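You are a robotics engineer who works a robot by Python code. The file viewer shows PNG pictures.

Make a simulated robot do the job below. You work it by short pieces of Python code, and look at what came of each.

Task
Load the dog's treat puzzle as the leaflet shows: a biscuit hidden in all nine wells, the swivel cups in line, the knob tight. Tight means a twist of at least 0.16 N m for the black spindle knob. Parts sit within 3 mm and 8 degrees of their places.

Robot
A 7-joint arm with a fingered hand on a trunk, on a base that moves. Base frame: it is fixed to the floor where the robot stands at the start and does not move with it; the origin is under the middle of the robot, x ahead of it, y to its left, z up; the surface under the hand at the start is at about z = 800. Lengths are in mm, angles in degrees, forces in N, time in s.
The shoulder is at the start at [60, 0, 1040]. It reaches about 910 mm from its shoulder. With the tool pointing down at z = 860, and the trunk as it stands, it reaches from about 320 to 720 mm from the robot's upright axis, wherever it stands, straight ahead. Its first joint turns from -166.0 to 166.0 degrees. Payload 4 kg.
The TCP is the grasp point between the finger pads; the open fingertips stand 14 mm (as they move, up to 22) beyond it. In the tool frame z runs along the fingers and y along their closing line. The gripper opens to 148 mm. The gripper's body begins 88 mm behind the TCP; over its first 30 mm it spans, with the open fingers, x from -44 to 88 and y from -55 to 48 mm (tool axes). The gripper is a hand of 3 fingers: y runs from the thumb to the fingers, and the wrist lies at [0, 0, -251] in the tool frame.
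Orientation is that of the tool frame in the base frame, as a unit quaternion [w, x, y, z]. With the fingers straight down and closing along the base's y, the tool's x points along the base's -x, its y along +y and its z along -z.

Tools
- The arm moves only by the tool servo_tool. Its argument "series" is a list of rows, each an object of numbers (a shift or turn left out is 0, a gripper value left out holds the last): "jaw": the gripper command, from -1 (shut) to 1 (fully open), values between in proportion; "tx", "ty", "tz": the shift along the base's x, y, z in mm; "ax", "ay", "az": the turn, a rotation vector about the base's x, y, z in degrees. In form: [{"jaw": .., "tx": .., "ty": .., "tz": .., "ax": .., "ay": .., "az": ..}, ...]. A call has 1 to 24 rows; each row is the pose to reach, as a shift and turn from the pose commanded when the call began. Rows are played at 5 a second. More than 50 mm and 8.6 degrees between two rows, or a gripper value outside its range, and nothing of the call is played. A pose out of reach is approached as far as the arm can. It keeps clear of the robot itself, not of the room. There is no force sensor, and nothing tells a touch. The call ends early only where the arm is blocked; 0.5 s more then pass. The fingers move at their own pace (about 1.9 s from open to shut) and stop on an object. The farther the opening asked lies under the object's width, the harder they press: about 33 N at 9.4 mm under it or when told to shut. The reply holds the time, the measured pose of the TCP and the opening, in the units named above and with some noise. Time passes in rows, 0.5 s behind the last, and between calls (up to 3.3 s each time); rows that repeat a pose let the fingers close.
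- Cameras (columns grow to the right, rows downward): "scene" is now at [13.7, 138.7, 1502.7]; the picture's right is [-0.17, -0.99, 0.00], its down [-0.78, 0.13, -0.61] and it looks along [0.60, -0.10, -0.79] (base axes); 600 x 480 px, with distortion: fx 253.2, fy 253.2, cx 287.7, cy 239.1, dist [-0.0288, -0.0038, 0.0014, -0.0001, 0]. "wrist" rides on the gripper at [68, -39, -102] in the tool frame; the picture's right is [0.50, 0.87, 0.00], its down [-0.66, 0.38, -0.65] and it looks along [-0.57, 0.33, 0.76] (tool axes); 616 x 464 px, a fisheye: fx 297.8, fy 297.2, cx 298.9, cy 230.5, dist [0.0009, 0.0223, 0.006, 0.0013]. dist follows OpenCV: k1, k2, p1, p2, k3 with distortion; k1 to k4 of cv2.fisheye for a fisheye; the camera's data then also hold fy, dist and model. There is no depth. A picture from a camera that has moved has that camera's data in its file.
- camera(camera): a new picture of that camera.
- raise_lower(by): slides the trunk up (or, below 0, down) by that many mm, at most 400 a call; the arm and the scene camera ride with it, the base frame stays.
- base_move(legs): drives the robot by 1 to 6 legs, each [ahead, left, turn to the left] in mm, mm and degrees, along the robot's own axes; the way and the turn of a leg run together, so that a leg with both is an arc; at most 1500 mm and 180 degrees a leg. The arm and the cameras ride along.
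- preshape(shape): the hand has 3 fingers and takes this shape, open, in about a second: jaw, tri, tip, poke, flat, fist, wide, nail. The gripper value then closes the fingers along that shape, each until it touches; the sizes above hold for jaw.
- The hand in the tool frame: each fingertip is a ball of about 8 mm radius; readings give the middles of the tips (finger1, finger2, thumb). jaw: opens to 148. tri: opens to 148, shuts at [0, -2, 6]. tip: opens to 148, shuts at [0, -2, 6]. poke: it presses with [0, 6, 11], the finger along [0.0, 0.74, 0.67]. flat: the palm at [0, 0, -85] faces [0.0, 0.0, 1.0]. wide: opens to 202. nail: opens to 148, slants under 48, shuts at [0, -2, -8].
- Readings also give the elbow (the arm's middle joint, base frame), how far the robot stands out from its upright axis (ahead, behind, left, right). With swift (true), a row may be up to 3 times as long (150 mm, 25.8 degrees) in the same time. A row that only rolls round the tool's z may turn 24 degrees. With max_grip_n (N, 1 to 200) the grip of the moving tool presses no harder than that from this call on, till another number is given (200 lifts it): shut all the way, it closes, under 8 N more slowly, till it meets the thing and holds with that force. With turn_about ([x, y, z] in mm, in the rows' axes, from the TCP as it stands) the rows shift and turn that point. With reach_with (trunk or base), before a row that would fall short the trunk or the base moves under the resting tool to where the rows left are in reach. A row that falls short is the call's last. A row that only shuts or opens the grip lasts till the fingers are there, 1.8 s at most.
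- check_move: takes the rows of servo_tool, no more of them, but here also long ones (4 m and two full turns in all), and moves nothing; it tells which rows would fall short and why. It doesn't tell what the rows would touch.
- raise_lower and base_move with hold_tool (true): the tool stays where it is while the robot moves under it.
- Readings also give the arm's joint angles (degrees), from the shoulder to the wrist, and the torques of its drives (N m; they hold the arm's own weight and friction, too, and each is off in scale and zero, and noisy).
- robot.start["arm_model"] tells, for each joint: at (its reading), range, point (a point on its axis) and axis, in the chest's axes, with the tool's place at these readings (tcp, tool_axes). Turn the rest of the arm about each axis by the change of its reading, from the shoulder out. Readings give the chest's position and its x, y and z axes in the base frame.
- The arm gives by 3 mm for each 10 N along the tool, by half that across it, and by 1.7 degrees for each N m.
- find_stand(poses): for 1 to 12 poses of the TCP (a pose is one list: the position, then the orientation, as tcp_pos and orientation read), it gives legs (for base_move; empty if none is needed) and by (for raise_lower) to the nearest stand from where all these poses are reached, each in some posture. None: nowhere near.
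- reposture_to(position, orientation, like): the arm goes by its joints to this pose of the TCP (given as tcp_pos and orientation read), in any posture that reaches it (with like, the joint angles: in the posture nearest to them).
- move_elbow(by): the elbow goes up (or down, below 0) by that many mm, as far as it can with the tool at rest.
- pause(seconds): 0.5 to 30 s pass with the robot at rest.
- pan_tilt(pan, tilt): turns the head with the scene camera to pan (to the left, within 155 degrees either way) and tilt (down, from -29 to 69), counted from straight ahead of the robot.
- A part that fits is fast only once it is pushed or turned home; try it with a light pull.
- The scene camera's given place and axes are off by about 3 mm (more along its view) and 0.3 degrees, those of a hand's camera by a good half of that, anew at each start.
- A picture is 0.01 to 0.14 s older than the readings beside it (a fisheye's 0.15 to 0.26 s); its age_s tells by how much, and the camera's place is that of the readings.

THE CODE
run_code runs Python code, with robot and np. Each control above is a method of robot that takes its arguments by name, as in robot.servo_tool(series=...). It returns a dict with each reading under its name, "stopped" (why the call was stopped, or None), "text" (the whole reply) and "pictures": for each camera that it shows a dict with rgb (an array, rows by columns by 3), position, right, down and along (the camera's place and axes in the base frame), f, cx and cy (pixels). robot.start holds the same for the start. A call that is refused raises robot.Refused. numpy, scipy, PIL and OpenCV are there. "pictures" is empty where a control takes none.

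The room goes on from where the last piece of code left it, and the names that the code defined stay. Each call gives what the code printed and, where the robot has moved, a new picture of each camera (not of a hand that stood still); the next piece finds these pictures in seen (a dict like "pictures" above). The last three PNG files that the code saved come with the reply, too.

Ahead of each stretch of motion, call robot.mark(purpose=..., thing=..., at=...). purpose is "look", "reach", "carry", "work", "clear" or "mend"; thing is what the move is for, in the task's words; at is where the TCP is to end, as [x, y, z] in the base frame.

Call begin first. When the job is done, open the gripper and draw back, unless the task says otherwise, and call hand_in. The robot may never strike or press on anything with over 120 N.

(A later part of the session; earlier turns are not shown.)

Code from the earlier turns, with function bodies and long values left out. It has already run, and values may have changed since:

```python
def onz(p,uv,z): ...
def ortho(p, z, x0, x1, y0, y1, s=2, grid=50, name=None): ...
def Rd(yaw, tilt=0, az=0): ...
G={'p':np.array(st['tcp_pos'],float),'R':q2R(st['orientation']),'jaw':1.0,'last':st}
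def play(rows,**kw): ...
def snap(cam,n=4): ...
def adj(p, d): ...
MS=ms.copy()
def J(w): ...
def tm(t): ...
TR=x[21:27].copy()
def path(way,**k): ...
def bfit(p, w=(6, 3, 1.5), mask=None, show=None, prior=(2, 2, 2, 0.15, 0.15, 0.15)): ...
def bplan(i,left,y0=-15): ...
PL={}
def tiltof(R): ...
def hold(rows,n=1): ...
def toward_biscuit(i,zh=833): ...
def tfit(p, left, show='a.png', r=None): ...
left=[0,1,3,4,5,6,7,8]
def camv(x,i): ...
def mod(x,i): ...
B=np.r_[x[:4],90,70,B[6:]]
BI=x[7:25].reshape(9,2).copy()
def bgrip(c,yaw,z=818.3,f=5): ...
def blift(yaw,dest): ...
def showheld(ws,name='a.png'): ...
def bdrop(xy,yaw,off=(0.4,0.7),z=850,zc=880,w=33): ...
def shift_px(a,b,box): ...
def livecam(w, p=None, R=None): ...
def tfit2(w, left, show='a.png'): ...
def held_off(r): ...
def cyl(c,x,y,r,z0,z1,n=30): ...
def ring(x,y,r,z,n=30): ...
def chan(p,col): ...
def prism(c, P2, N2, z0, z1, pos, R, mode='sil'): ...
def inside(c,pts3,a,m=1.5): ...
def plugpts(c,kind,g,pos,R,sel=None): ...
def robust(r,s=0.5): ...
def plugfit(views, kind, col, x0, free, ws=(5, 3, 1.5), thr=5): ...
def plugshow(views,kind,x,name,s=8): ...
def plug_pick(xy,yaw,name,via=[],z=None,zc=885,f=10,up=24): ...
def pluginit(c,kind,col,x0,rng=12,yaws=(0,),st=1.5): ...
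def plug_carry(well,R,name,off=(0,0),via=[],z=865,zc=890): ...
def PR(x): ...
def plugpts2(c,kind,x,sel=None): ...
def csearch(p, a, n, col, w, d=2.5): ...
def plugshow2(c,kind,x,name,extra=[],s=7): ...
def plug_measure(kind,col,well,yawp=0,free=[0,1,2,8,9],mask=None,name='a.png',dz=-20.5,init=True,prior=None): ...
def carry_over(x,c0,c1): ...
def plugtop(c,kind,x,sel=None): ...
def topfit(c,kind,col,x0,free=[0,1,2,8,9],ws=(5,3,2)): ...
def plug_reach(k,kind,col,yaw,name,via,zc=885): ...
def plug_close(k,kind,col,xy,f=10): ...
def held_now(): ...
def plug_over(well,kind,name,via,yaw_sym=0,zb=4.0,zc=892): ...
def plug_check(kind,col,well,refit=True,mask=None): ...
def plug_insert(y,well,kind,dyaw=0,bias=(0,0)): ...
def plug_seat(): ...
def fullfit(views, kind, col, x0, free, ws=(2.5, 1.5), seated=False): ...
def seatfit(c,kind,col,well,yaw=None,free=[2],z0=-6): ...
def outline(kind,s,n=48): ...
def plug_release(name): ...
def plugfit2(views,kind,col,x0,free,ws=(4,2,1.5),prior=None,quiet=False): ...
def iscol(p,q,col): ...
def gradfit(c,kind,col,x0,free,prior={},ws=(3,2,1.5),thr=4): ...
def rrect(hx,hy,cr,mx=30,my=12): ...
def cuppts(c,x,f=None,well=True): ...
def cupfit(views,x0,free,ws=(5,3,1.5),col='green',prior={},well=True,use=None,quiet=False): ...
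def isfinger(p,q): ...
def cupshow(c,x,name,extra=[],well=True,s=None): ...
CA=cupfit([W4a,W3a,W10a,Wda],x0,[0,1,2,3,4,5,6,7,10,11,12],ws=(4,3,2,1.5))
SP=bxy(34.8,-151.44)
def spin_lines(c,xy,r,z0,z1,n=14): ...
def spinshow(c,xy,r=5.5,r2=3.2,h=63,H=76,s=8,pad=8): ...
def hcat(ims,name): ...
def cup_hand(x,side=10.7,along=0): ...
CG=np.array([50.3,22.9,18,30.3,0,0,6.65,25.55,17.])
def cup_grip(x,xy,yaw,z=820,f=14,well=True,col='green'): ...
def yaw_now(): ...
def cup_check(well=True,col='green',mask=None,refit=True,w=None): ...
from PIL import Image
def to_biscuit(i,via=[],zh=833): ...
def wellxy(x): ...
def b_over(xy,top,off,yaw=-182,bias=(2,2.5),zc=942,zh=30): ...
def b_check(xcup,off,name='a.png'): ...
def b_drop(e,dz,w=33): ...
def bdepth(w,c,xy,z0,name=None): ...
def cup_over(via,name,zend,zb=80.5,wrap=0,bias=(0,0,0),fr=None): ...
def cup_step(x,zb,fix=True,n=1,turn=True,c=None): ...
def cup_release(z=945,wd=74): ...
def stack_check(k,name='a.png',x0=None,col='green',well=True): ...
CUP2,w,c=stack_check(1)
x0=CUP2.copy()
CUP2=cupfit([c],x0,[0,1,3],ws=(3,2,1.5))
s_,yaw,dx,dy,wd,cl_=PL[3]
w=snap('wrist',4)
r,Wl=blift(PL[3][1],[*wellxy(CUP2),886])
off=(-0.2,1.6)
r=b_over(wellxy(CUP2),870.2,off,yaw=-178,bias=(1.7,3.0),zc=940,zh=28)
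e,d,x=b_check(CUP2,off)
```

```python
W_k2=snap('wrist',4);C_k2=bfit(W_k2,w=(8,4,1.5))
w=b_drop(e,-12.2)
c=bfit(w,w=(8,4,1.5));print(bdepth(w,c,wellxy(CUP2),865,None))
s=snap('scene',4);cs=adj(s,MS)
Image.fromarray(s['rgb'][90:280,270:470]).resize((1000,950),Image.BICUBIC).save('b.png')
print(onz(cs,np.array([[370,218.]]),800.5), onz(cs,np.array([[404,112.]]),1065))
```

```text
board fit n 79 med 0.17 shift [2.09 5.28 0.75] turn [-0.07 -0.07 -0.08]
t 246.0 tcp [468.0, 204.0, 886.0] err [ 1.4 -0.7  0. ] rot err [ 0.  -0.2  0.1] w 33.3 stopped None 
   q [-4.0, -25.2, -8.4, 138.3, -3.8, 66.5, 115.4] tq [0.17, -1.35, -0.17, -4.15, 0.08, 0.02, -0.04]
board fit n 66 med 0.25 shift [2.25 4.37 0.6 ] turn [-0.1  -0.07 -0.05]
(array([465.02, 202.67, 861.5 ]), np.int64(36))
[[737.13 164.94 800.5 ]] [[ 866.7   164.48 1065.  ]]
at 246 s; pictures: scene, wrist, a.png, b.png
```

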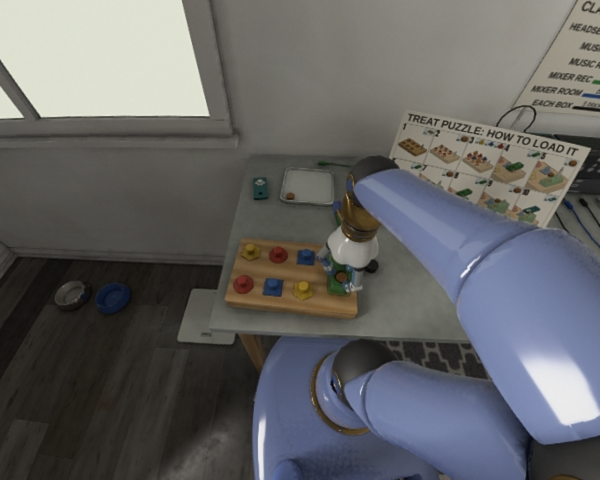

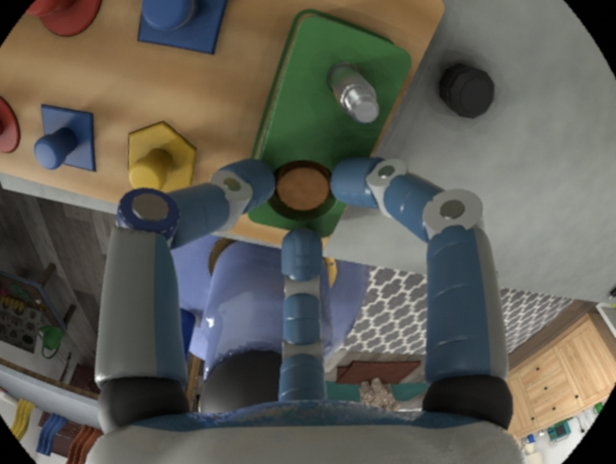

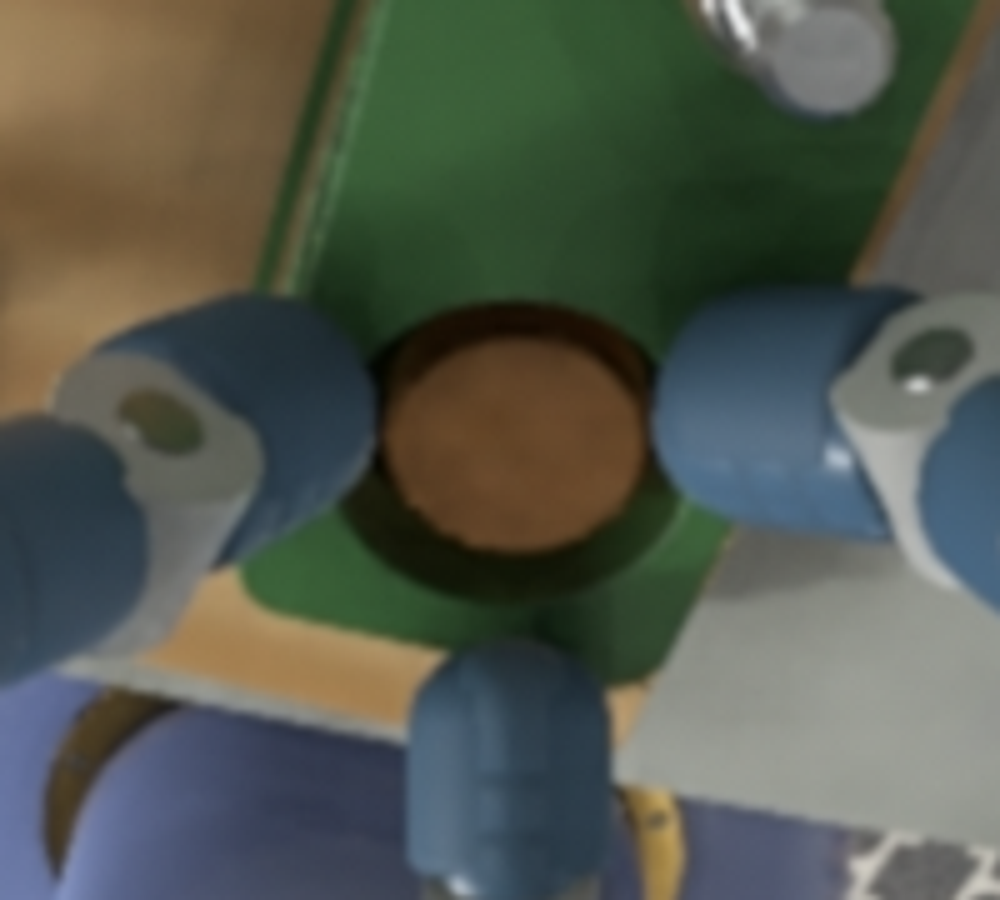

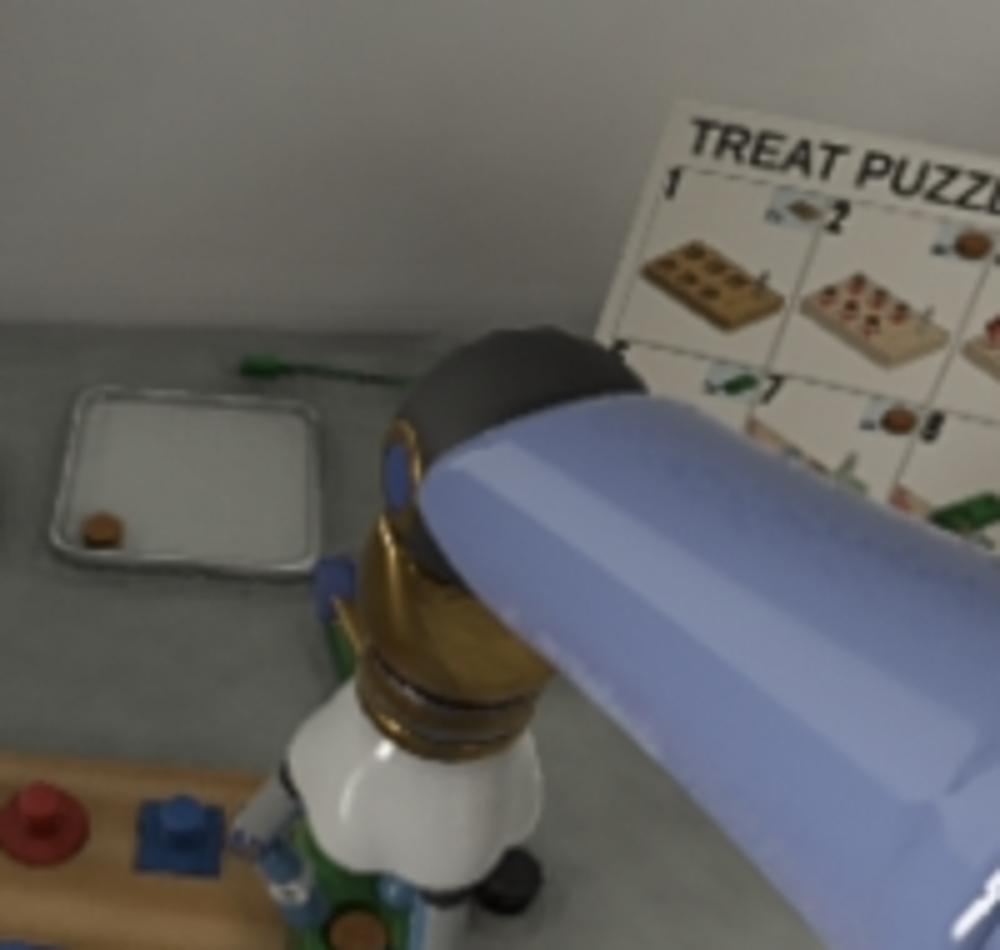

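```python
xa=np.r_[CA[:2]-[2.8,2.0],800.4,CA[3],CG]
xy,yaw=cup_hand(xa,side=10.7);a=np.radians(xa[3]);xy=xy-1.0*np.array([np.cos(a),np.sin(a)]);print(xy,yaw)
robot.mark(purpose='reach',thing='swivel cup',at=[*xy,818])
p=G['p'].copy();R=Rd(yaw)
r=play(hold(path([(np.r_[p[:2],942],G['R'],J(45)),(np.r_[590,212,942],Rd(yaw-5),J(78)),(np.r_[xy[0]-8,xy[1],890],R,J(78)),(np.r_[xy,862],R,J(78))],rad=20),2))
w=snap('wrist',4);c=livecam(w);x=cupfit([c],xa,[0,1,2,3],ws=(10,6,3,1.5));cupshow(c,x,'a.png');print(cup_hand(x))
```

```text
[687.4  217.93] -152.45652182552277
t 248.7 tcp [687.7, 217.2, 861.3] err [ 0.3 -0.7 -0.7] rot err [ 0.1 -0.2 -0.2] w 77.6 stopped None 
   q [-1.8, 14.7, -22.3, 103.8, 6.1, 62.5, 69.6] tq [-0.26, -13.02, -1.17, -4.02, 0.06, -0.06, 0.05]
[708.95 241.66 800.84  27.66  50.3   22.9   18.    30.3    0.     0.     6.65  25.55  17.  ] [[81, 24, 48]] rms 0.61 sd [0.06 0.06 0.12 0.06]
(array([687.08, 218.11]), np.float64(-152.34232924797305))
at 249 s; pictures: scene, wrist, a.png
```

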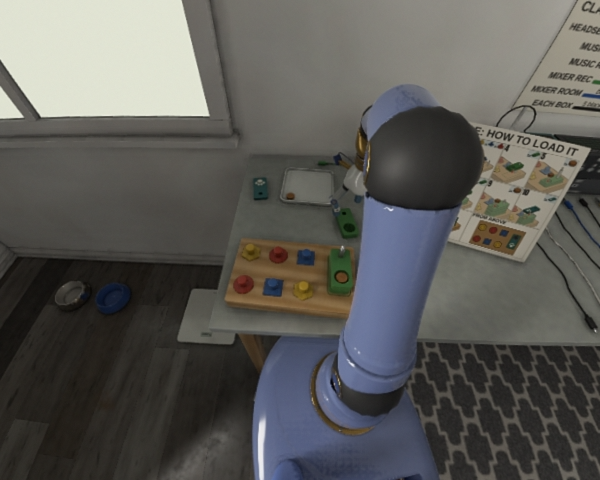

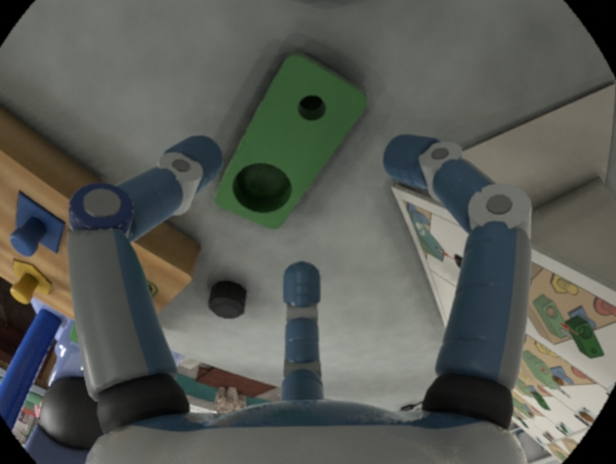

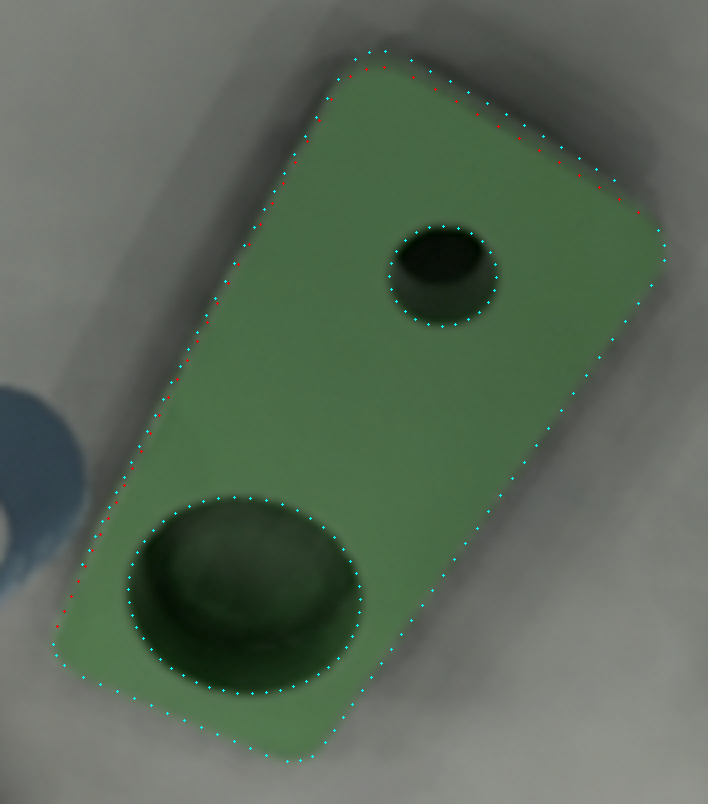

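```python
W_k3=(w,c)
xy,yaw=cup_hand(x,side=10.2);a=np.radians(x[3]);xy=xy-1.0*np.array([np.cos(a),np.sin(a)])
y=cup_grip(x,xy,yaw,z=818,f=6)
```

```text
t 251.5 tcp [686.7, 216.7, 817.3] err [ 0.7 -1.4 -0.7] rot err [-0.1 -0.2  0.1] w 58.4 stopped None 
   q [-1.1, 17.7, -21.6, 108.1, 7.7, 55.4, 67.8] tq [-0.05, -12.96, -1.34, -4.09, 0.06, 0.03, -0.02]
[[28.0, 19.4, 4.9], [-27.2, 17.5, 5.0], [0.4, -39.5, 5.5]]
[709.33 240.14 800.96  26.77  50.3   22.9   18.    30.3    0.     0.     6.65  25.55  17.  ] [[36, 24, 48]] rms 0.62 sd [0.05 0.07 0.08 0.07]
[709.23 240.11 800.74  26.7   50.3   22.9   18.    30.3    0.31   0.36   6.65  25.55  17.  ] [[35, 24, 48]] rms 0.57 sd [0.07 0.16 0.23 0.08 0.21 0.14]
at 251 s; pictures: scene, wrist, a.png
```

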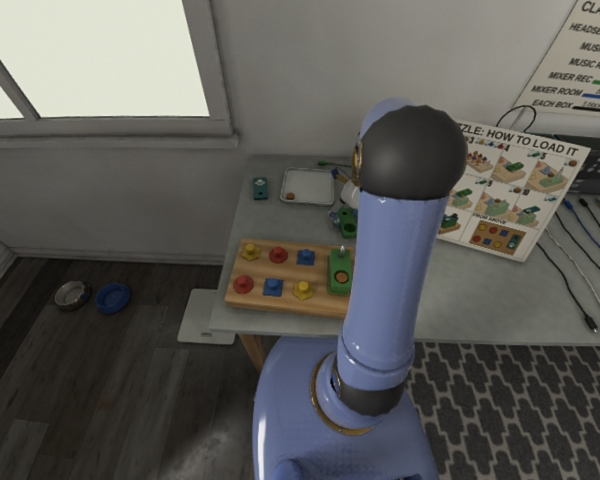

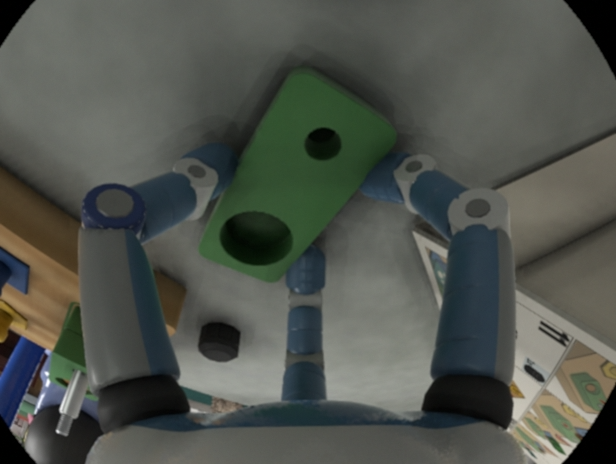

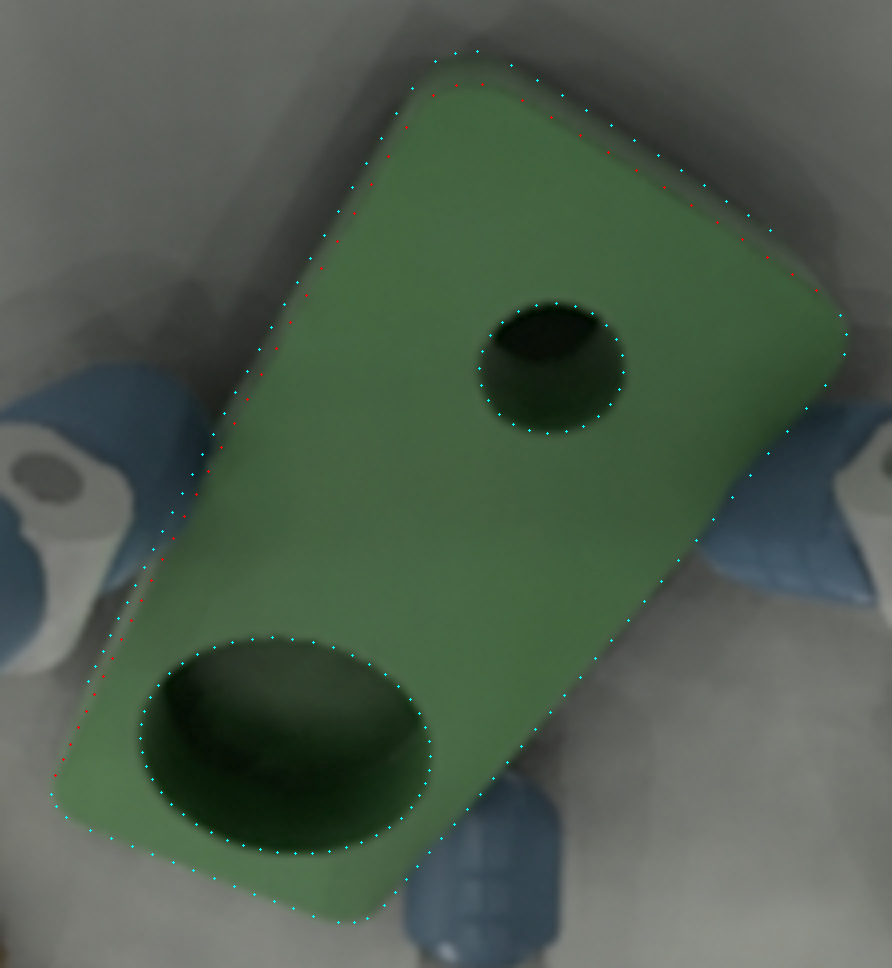

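```python
p=G['p'].copy()
r=cup_over([p+[-4,0,60],np.r_[630,213,950]],'swivel cup',887,zb=81.5,bias=(2.0,3,1),fr=[0,.2])
x,c=cup_check()
```

```text
yaw -152.34232924797305 -> -165.38003397885922
t 254.4 tcp [491.7, 201.4, 932.0] err [-0.6  0.6 -0.2] rot err [-0.2 -0.   0.2] w 58.8 stopped None 
   q [-8.5, -23.3, -13.6, 128.3, -5.8, 74.5, 102.4] tq [0.08, -1.73, 0.21, -4.68, 0.11, 0.06, -0.07]
board fit n 78 med 0.24 shift [1.28 4.68 1.5 ] turn [ 0.   -0.12 -0.03]
carried [-0.24 -0.54] 80.7 yaw 0.1 [0.08 0.05] hand off [1.19 3.13 0.12]
refit   [-0.62  0.78] 80.6 yaw 0.2 [-0.04  0.42] 85
at 254 s; pictures: scene, wrist, a.png
```

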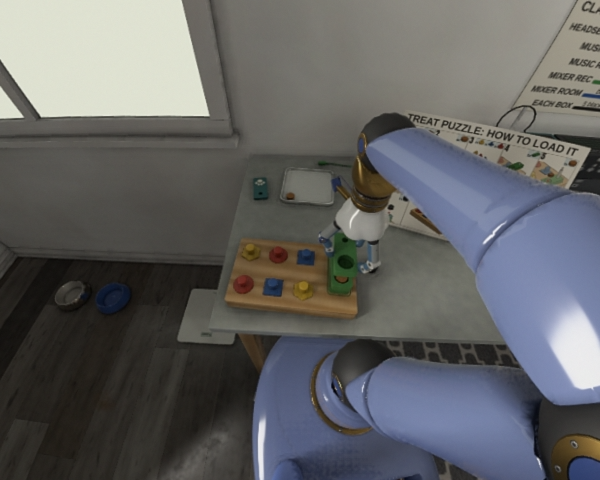

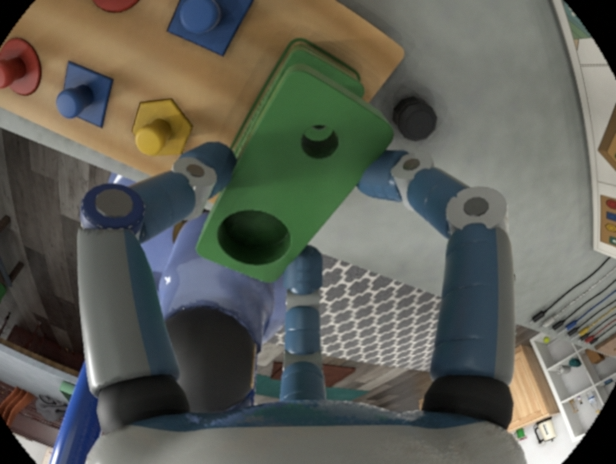

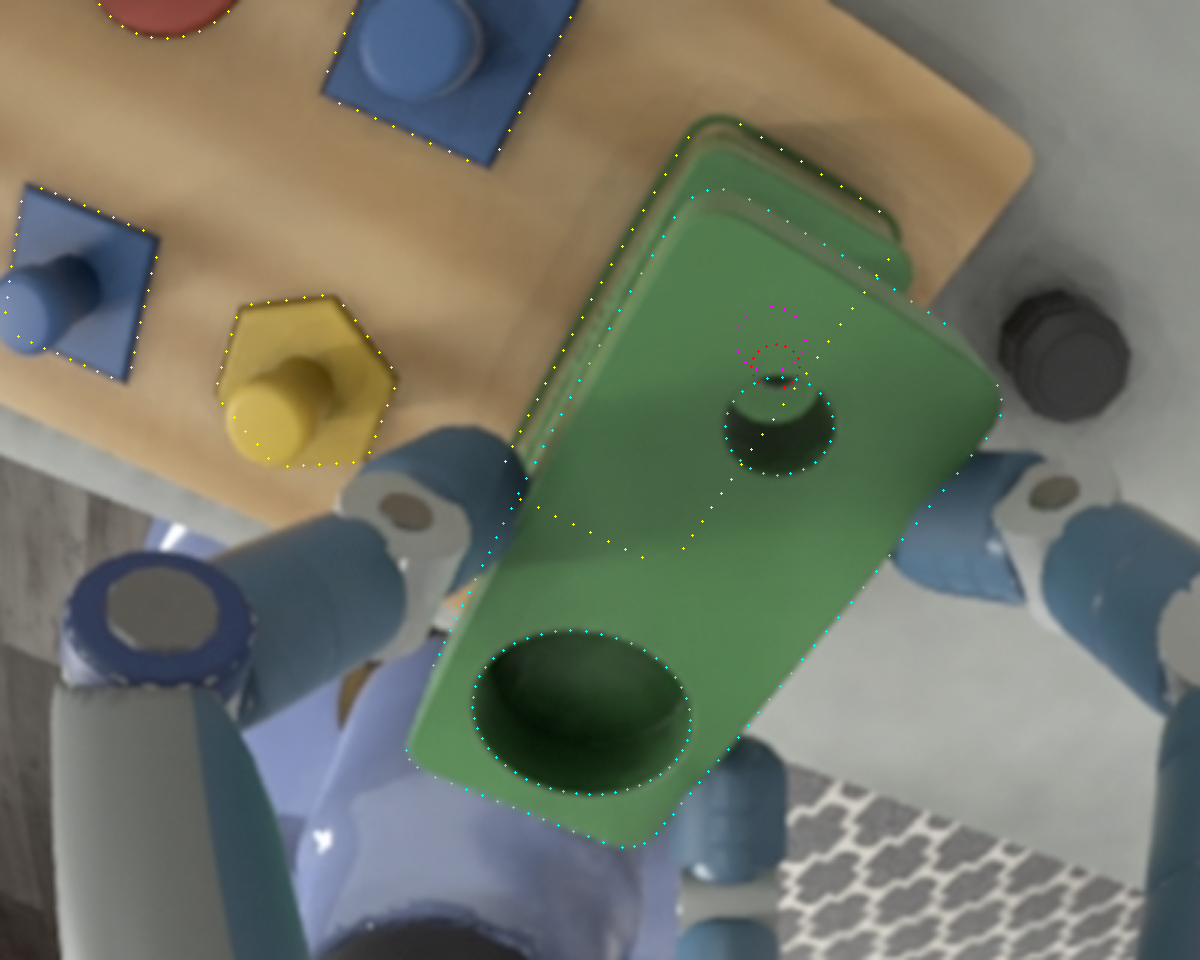

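```python
x2=x.copy();x2[:2]=SP+(x[:2]-SP)*0.7
r=cup_step(x2,66.5,c=c,turn=False)
x,c=cup_check()
```

```text
t 255.5 tcp [494.3, 199.3, 918.2] err [ 1.6 -1.   0.1] rot err [-0.2 -0.   0.2] w 58.8 stopped None 
   q [-8.2, -22.6, -14.0, 130.3, -5.9, 71.8, 101.9] tq [-0.16, -2.58, -0.07, -4.44, 0.07, 0.02, -0.04]
board fit n 72 med 0.14 shift [1.85 5.16 0.32] turn [ 0.01 -0.11 -0.02]
carried [0.66 0.54] 68.1 yaw 0.1 [-0.05  0.46] hand off [2.13 3.46 1.72]
refit   [0.92 0.89] 68.7 yaw 0.3 [0.27 0.25] 88
at 256 s; pictures: scene, wrist, a.png
```

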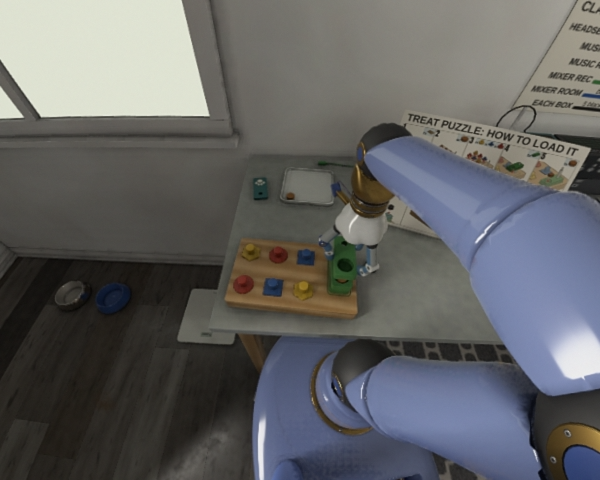

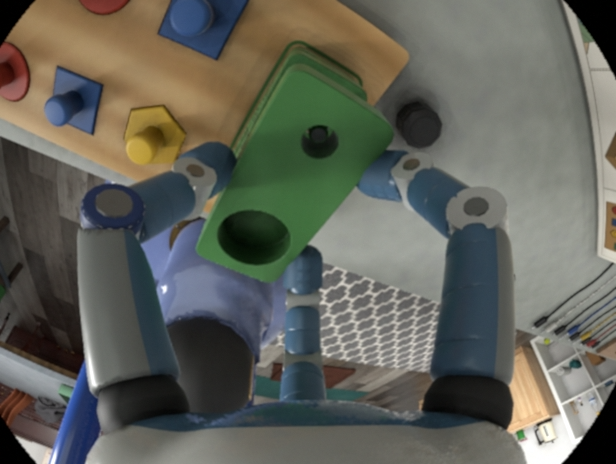

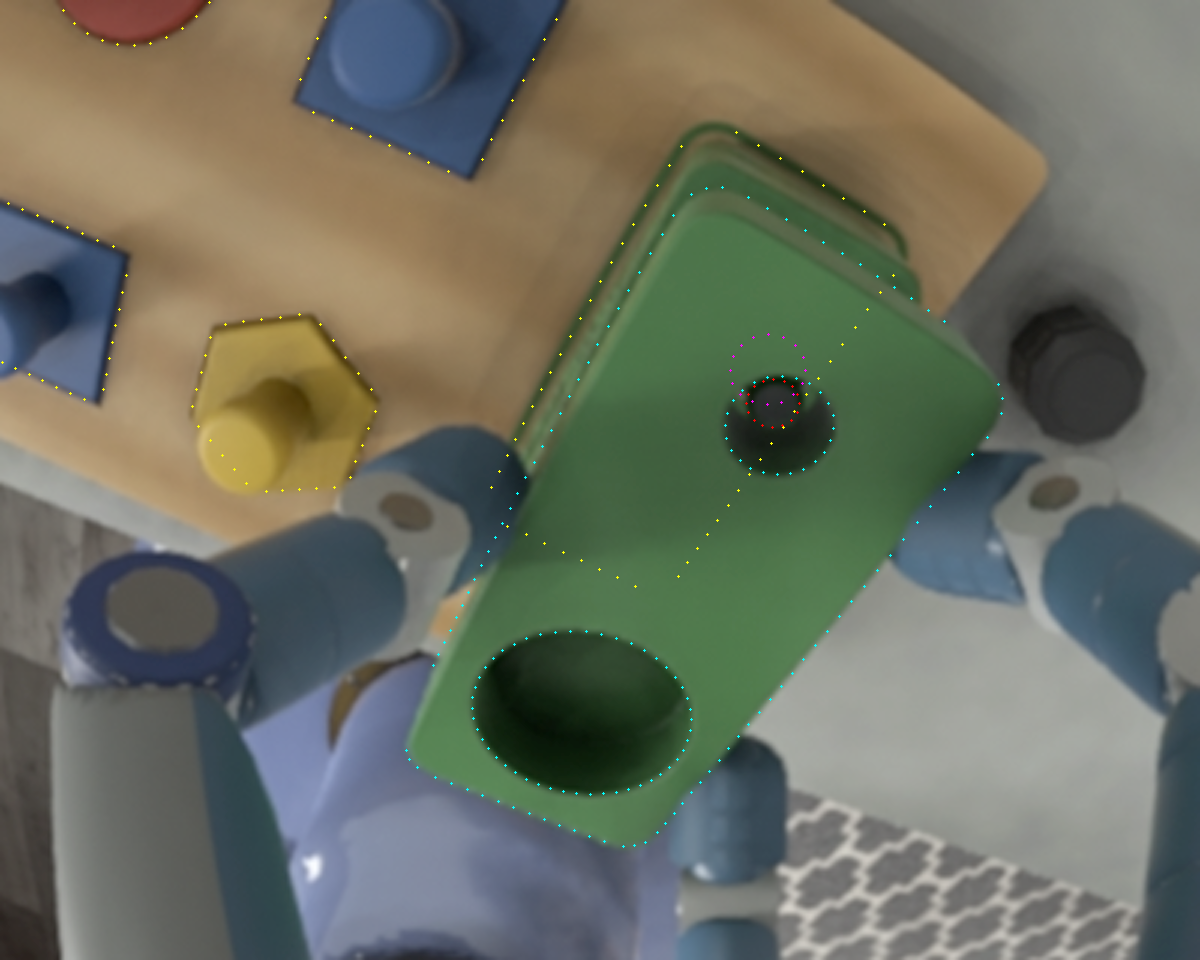

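```python
x2=x.copy();x2[:2]=SP+(x[:2]-SP)*0.5
r=cup_step(x2,57,c=c,turn=False,n=0)
x,c=cup_check()
if abs(x[2]-B[2]-57)<2.2 and np.abs(x[8:10]).max()<1.5:
    x2=x.copy();x2[:2]=SP+(x[:2]-SP)*0.4
    r=cup_step(x2,36.6,c=c,turn=False);print(r['fingertips'])
    x,c=cup_check(refit=False)
```

```text
t 256.4 tcp [492.0, 199.0, 906.8] err [-0.3 -0.8  0.4] rot err [-0.2 -0.   0.2] w 58.8 stopped None 
   q [-8.1, -22.2, -14.1, 132.2, -5.9, 69.6, 101.9] tq [0.1, -2.54, 0.06, -4.25, 0.09, 0.03, -0.01]
board fit n 66 med 0.13 shift [1.35 4.56 2.14] turn [-0.01 -0.03 -0.01]
carried [0.5  0.06] 57.6 yaw 0.3 [0.2 0.3] hand off [2.28 3.21 2.2 ]
refit   [ 0.33 -0.11] 57.2 yaw 0.3 [-0.19  0.36] 89
t 257.9 tcp [492.3, 199.1, 886.2] err [ 0.2 -0.8  0.4] rot err [-0.2 -0.   0.2] w 52.6 stopped None 
   q [-7.8, -21.1, -14.4, 135.1, -5.9, 65.6, 101.6] tq [-0.23, -1.9, -0.22, -3.65, -0.08, -0.36, -0.04]
[[24.1, 15.8, 5.2], [-24.2, 17.6, 4.4], [-0.2, -35.9, 6.0]]
board fit n 46 med 0.21 shift [1.73 4.02 1.55] turn [-0.03 -0.06 -0.18]
carried [-0.34 -0.01] 35.7 yaw 0.2 [-0.14  0.39] hand off [1.9  3.12 1.35]
at 258 s; pictures: scene, wrist, a.png
```

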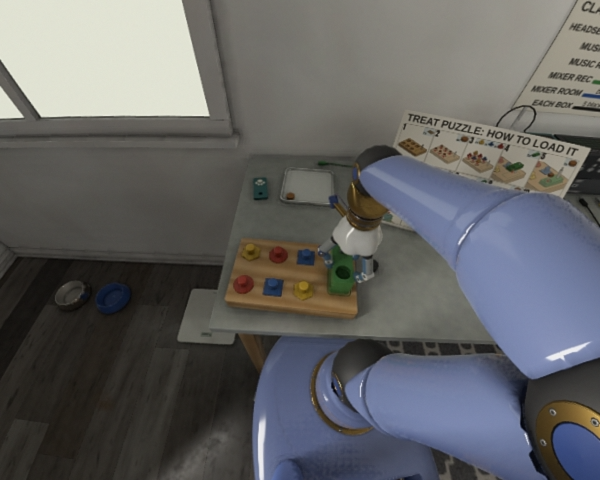

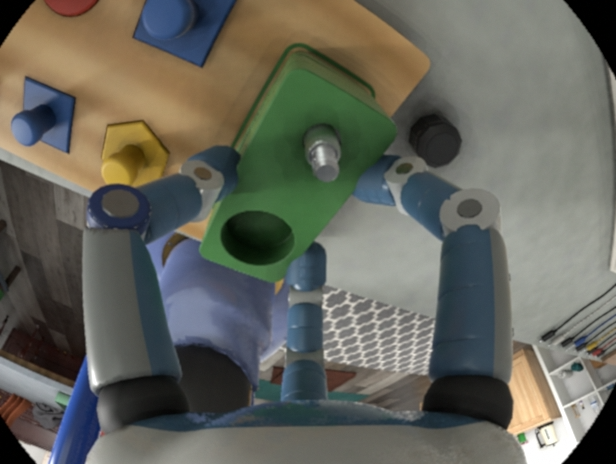

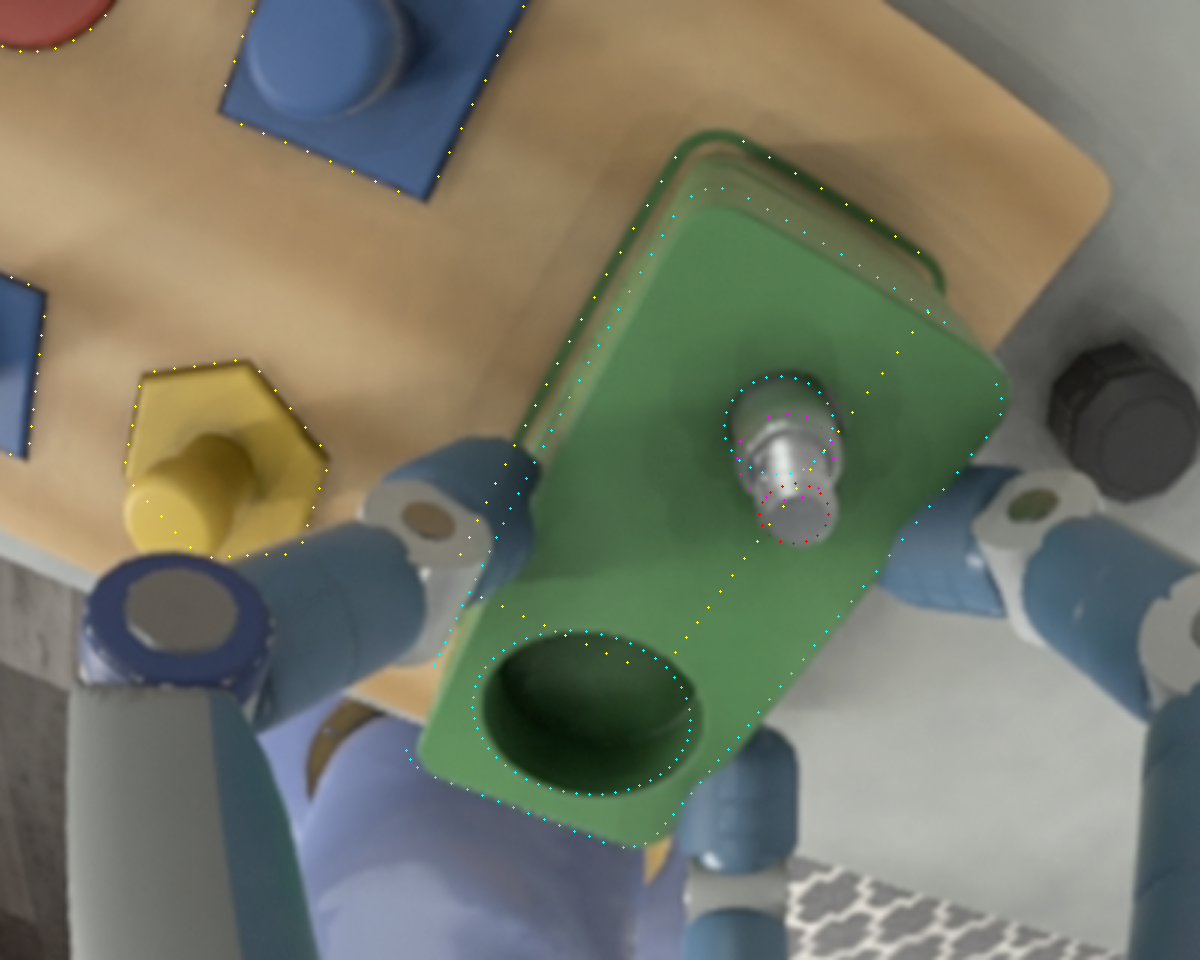

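```python
robot.mark(purpose='clear',thing='swivel cup',at=[*G['p'][:2],940])
r=cup_release(940)
CUP3,w,c=stack_check(2);W_sp3=(w,c)
x0=CUP3.copy();x0[2]=B[2]+35.6;CUP3=cupfit([c],x0,[0,1,3],ws=(3,2,1.5));print(CUP3[:2]-SP,CUP3[3]-B[3])
s=snap('scene',4);Image.fromarray(s['rgb'][230:330,290:400]).resize((1100,1000),Image.BICUBIC).save('b.png')
PL[0]=bplan(0,left,-135);print(PL[0])
```

```text
t 260.6 tcp [492.7, 199.1, 939.3] err [ 0.6 -0.8 -0.7] rot err [-0.2 -0.   0.2] w 74.1 stopped None 
   q [-7.3, -23.6, -12.8, 127.2, -5.5, 75.9, 101.7] tq [-0.18, -1.64, 0.02, -4.41, 0.1, -0.03, -0.02]
board fit n 83 med 0.27 shift [1.19 4.43 1.28] turn [-0.11 -0.14  0.04]
[521.53 219.18 868.97  14.97  50.3   22.9   18.    30.3    0.     0.     6.65  25.55  17.  ] [[94, 3, 48]] rms 1.16 sd [0.07 0.08 0.14 0.08]
cup [-0.39 -0.84] 34.55372717052046 1.3145331690022228 hand off [1.06 3.33 0.59]
[522.13 219.75 870.02  15.04  50.3   22.9   18.    30.3    0.     0.     6.65  25.55  17.  ] [[92, 4, 48]] rms 1.19 sd [0.05 0.06 0.08]
[ 0.21 -0.27] 1.378129378188401
(np.float64(-2.479398942041999), np.int64(-135), np.float64(3.0), np.float64(-2.0), 27, array([-0.8, -1.4, 50. ]))
at 261 s; pictures: scene, wrist, a.png, b.png
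```

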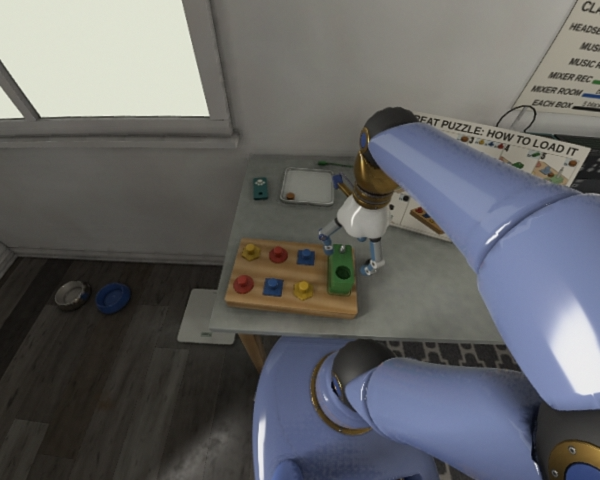

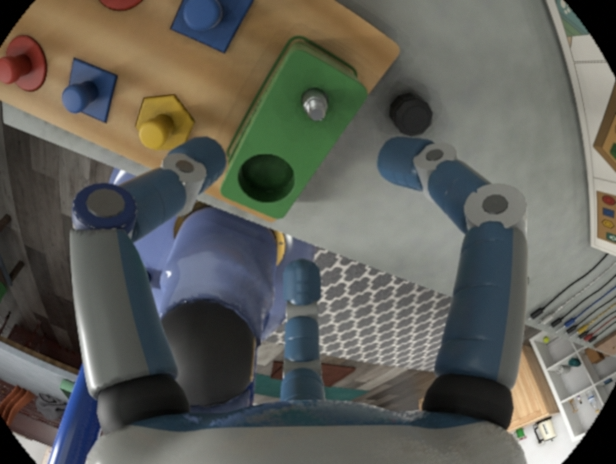

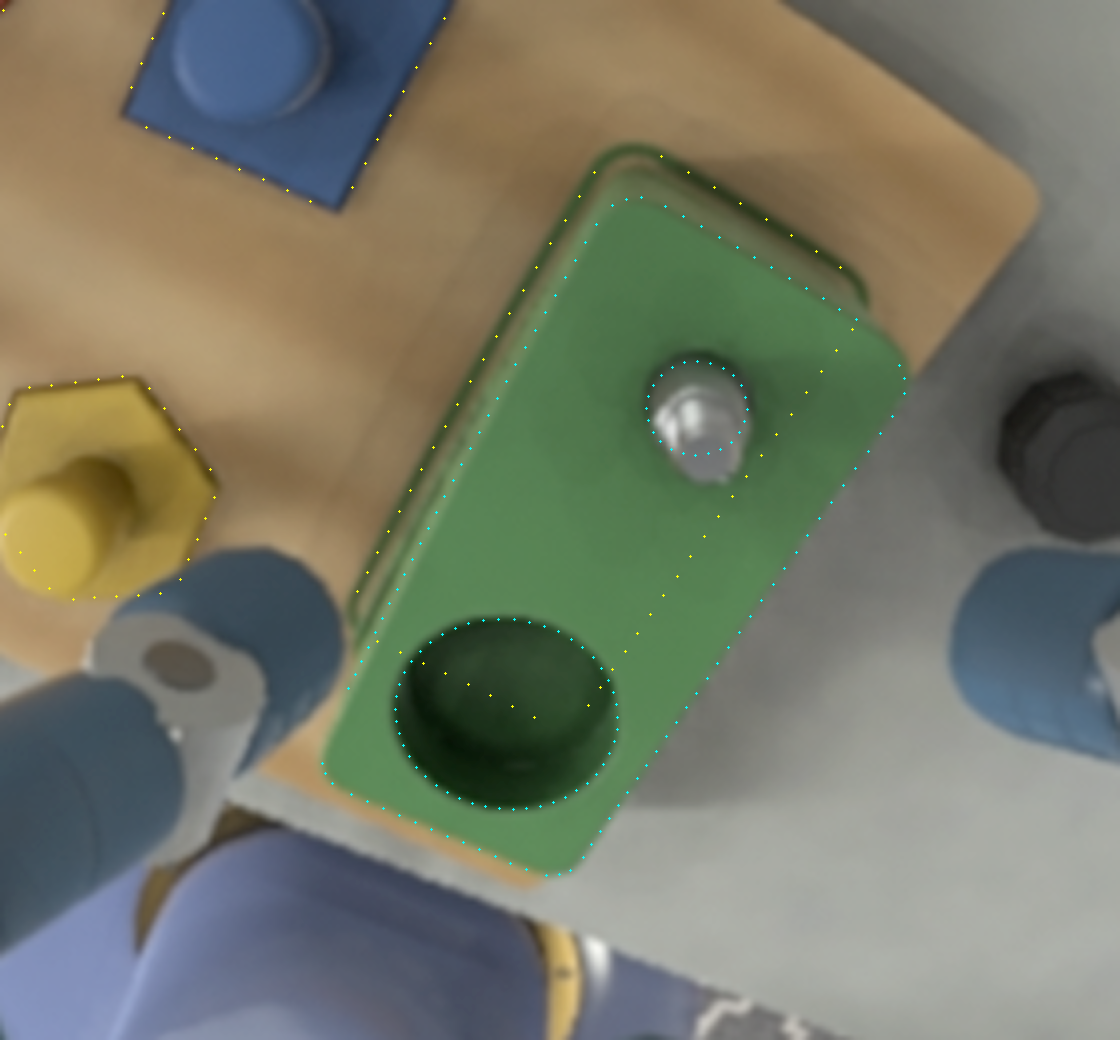

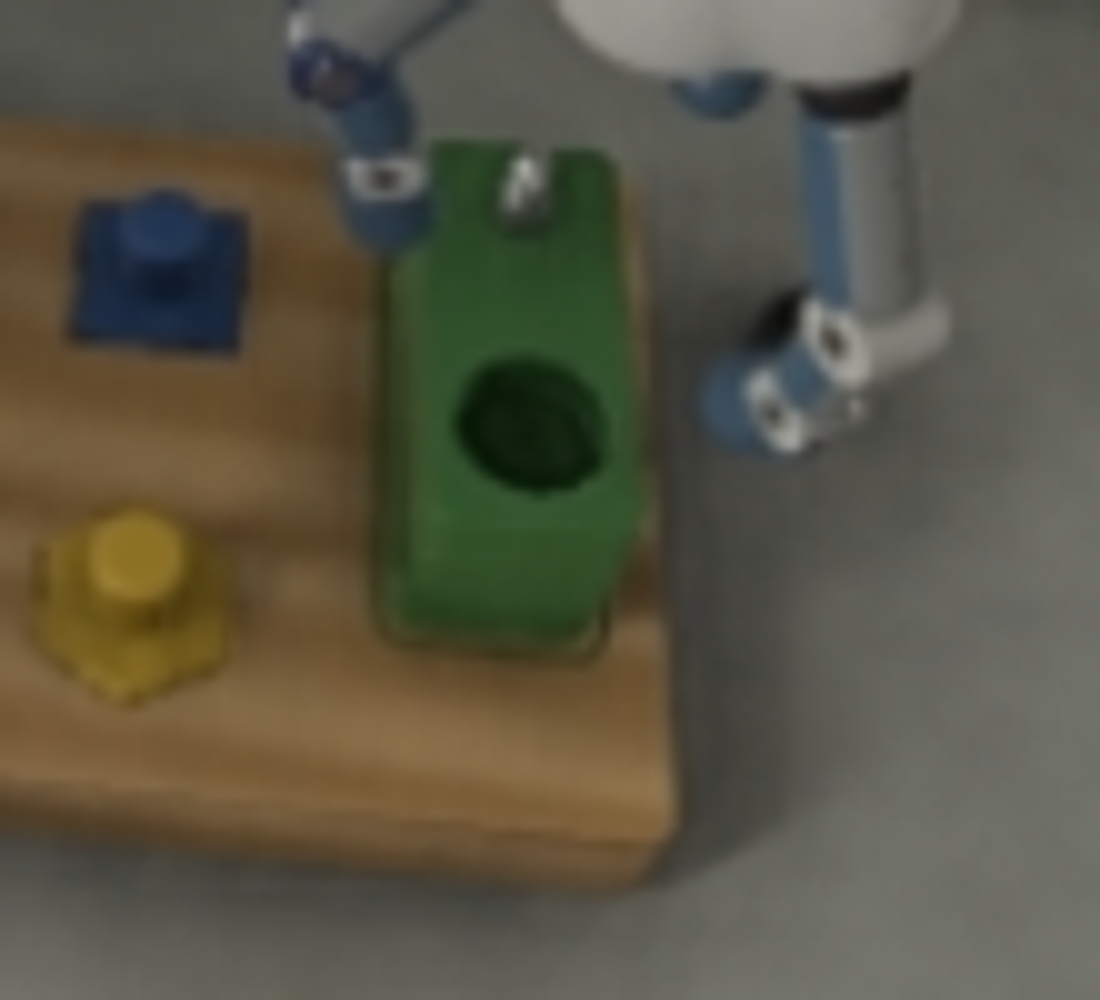

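```python
s_,yaw,dx,dy,wd,cl_=PL[0];PL[0]=(s_,yaw,dx-2.6,dy-1.2,wd,cl_)
r=to_biscuit(0,via=[(np.r_[590,290,942],Rd(-153),J(45))],zh=835)
w=snap('wrist',4);d=tfit2(w,left)
c=livecam(w);c['position']=c['position']+d;C_lid2=c
print(TR,G['last']['fingertips'])
ortho(c,813,700,780,385,465,s=12,grid=10,name='b.png');
```

```text
t 263.4 tcp [736.0, 418.2, 835.6] err [-0.1 -0.2  0.6] rot err [ 0.  -0.1  0. ] w 26.3 stopped None 
   q [-8.2, 36.0, -8.6, 74.5, 5.3, 69.8, 73.9] tq [-0.14, -18.87, -1.2, -4.01, 0.08, -0.05, -0.04]
hand is off the commanded place by [ 1.97  2.99 -0.25] 29
[806.64 384.25 812.75  13.35  83.33  83.06] [[16.0, 10.0, 5.2], [-16.1, 9.3, 5.0], [-0.7, -20.7, 4.8]]
at 263 s; pictures: scene, wrist, a.png, b.png
```

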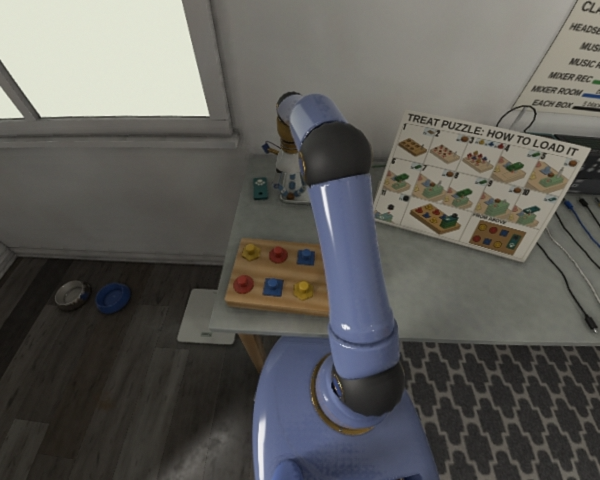

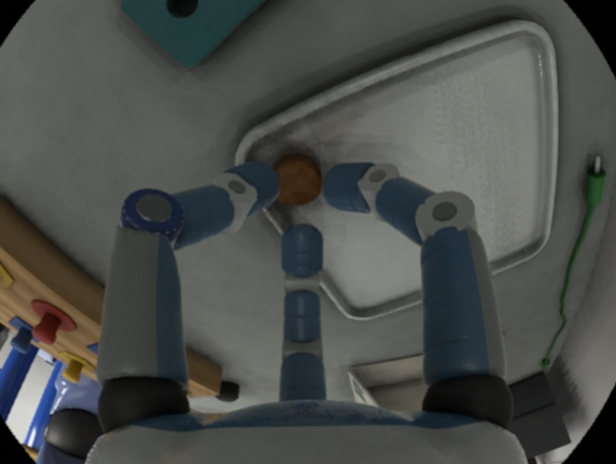

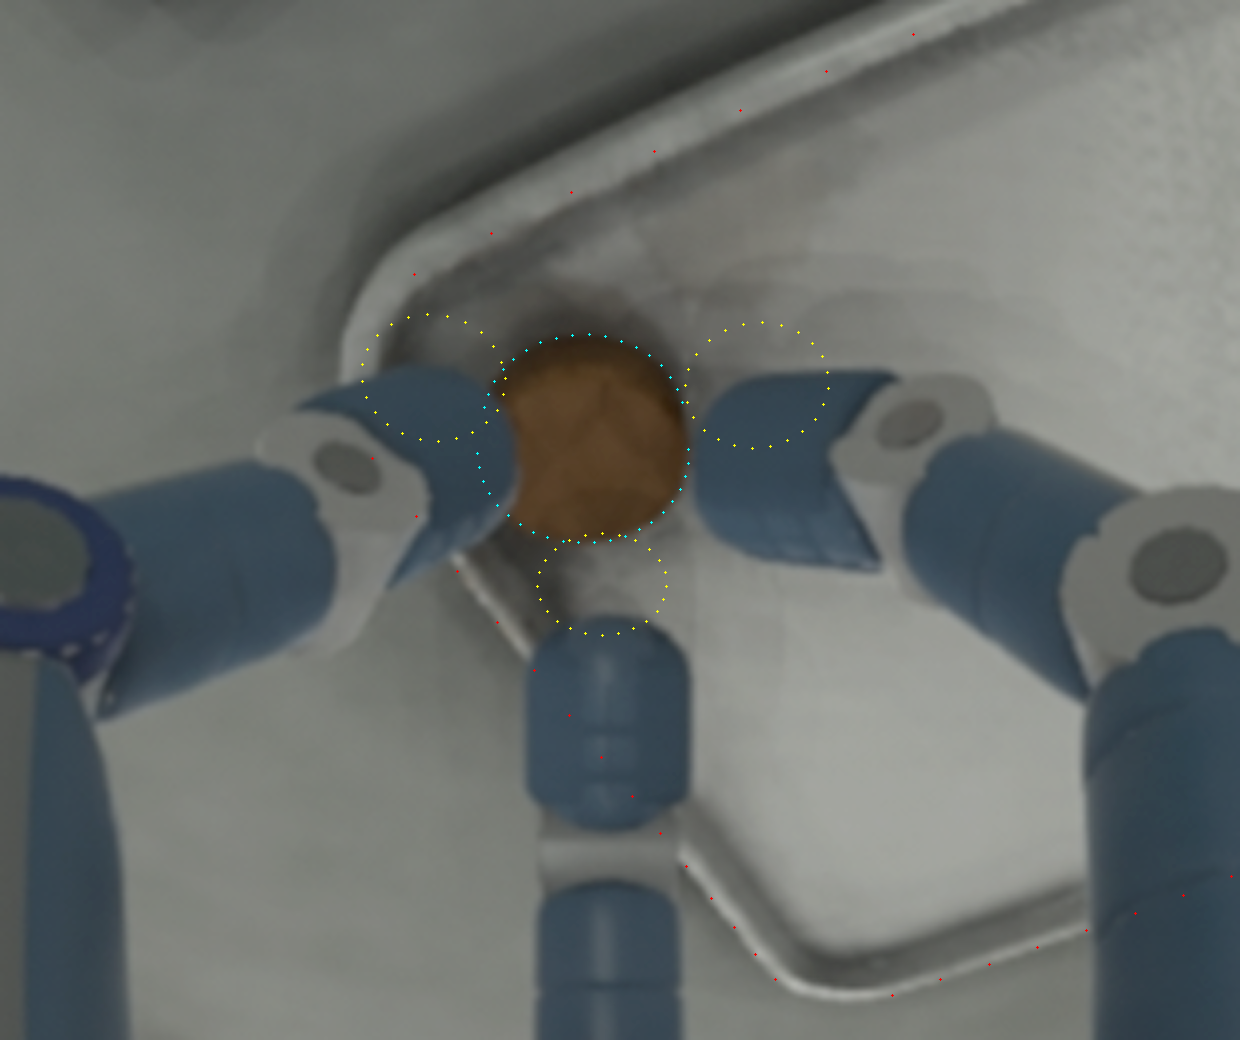

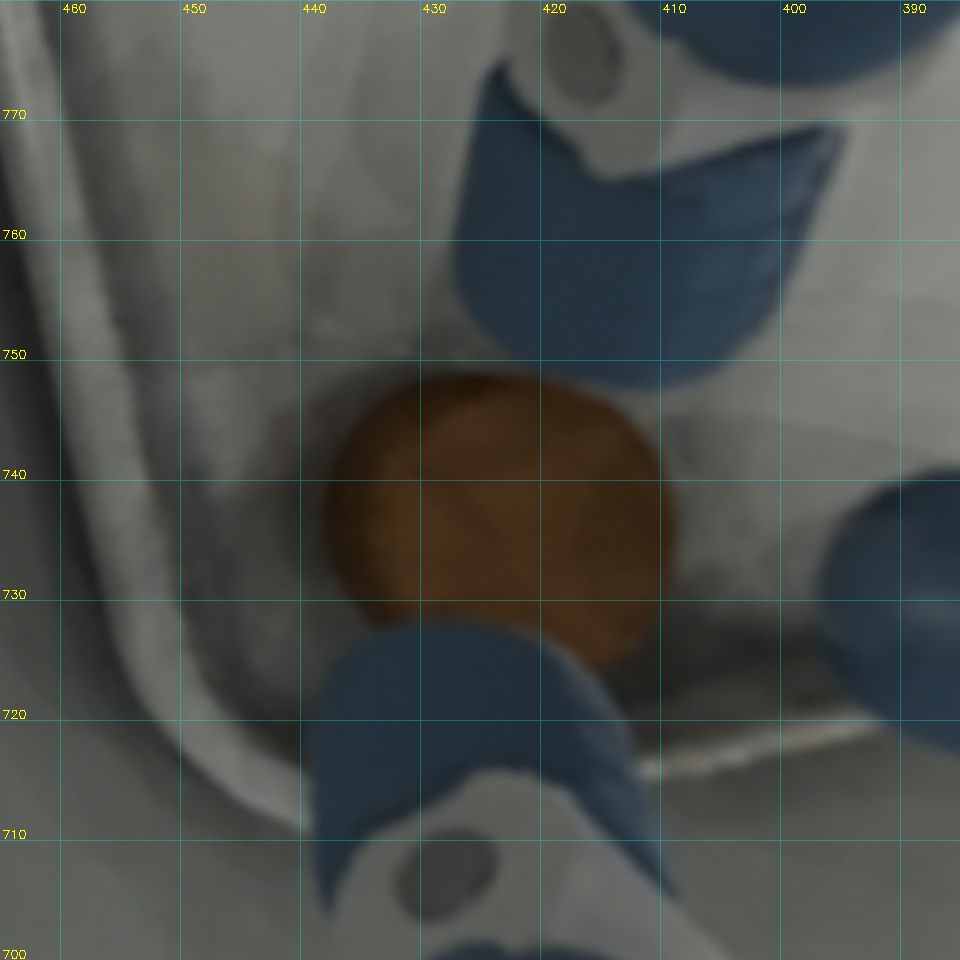

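```python
r=bgrip(BI[0]+[1.5,0.0]-d[:2],PL[0][1],z=818.6)
wg=snap('wrist',2)
r,Wl=blift(PL[0][1],[*wellxy(CUP3),904]);showheld([wg,Wl]);off=held_off(r)
```

```text
t 265.3 tcp [736.2, 417.5, 819.2] err [ 0.9 -1.1  0.6] rot err [ 0.  -0.1  0. ] w 19.8 stopped None 
   q [-8.2, 36.6, -8.5, 76.2, 5.4, 67.4, 73.8] tq [0.1, -17.9, -1.27, -4.23, 0.04, 0.05, 0.0]
[[14.8, 9.4, 6.2], [-15.6, 9.5, 6.4], [-0.7, -17.5, 5.7]]
t 266.5 tcp [736.9, 417.6, 844.4] err [ 1.6 -1.  -0.2] rot err [ 0.  -0.1  0. ] w 19.8 stopped None 
   q [-8.3, 35.4, -8.7, 73.7, 5.2, 71.1, 74.0] tq [-0.12, -17.93, -1.06, -4.33, 0.12, 0.12, -0.03]
[[14.8, 9.4, 6.2], [-15.6, 9.5, 6.4], [-0.7, -17.5, 5.7]]
centre [-0.43  0.26] radius 19.761837631804955
at 267 s; pictures: scene, wrist, a.png
```

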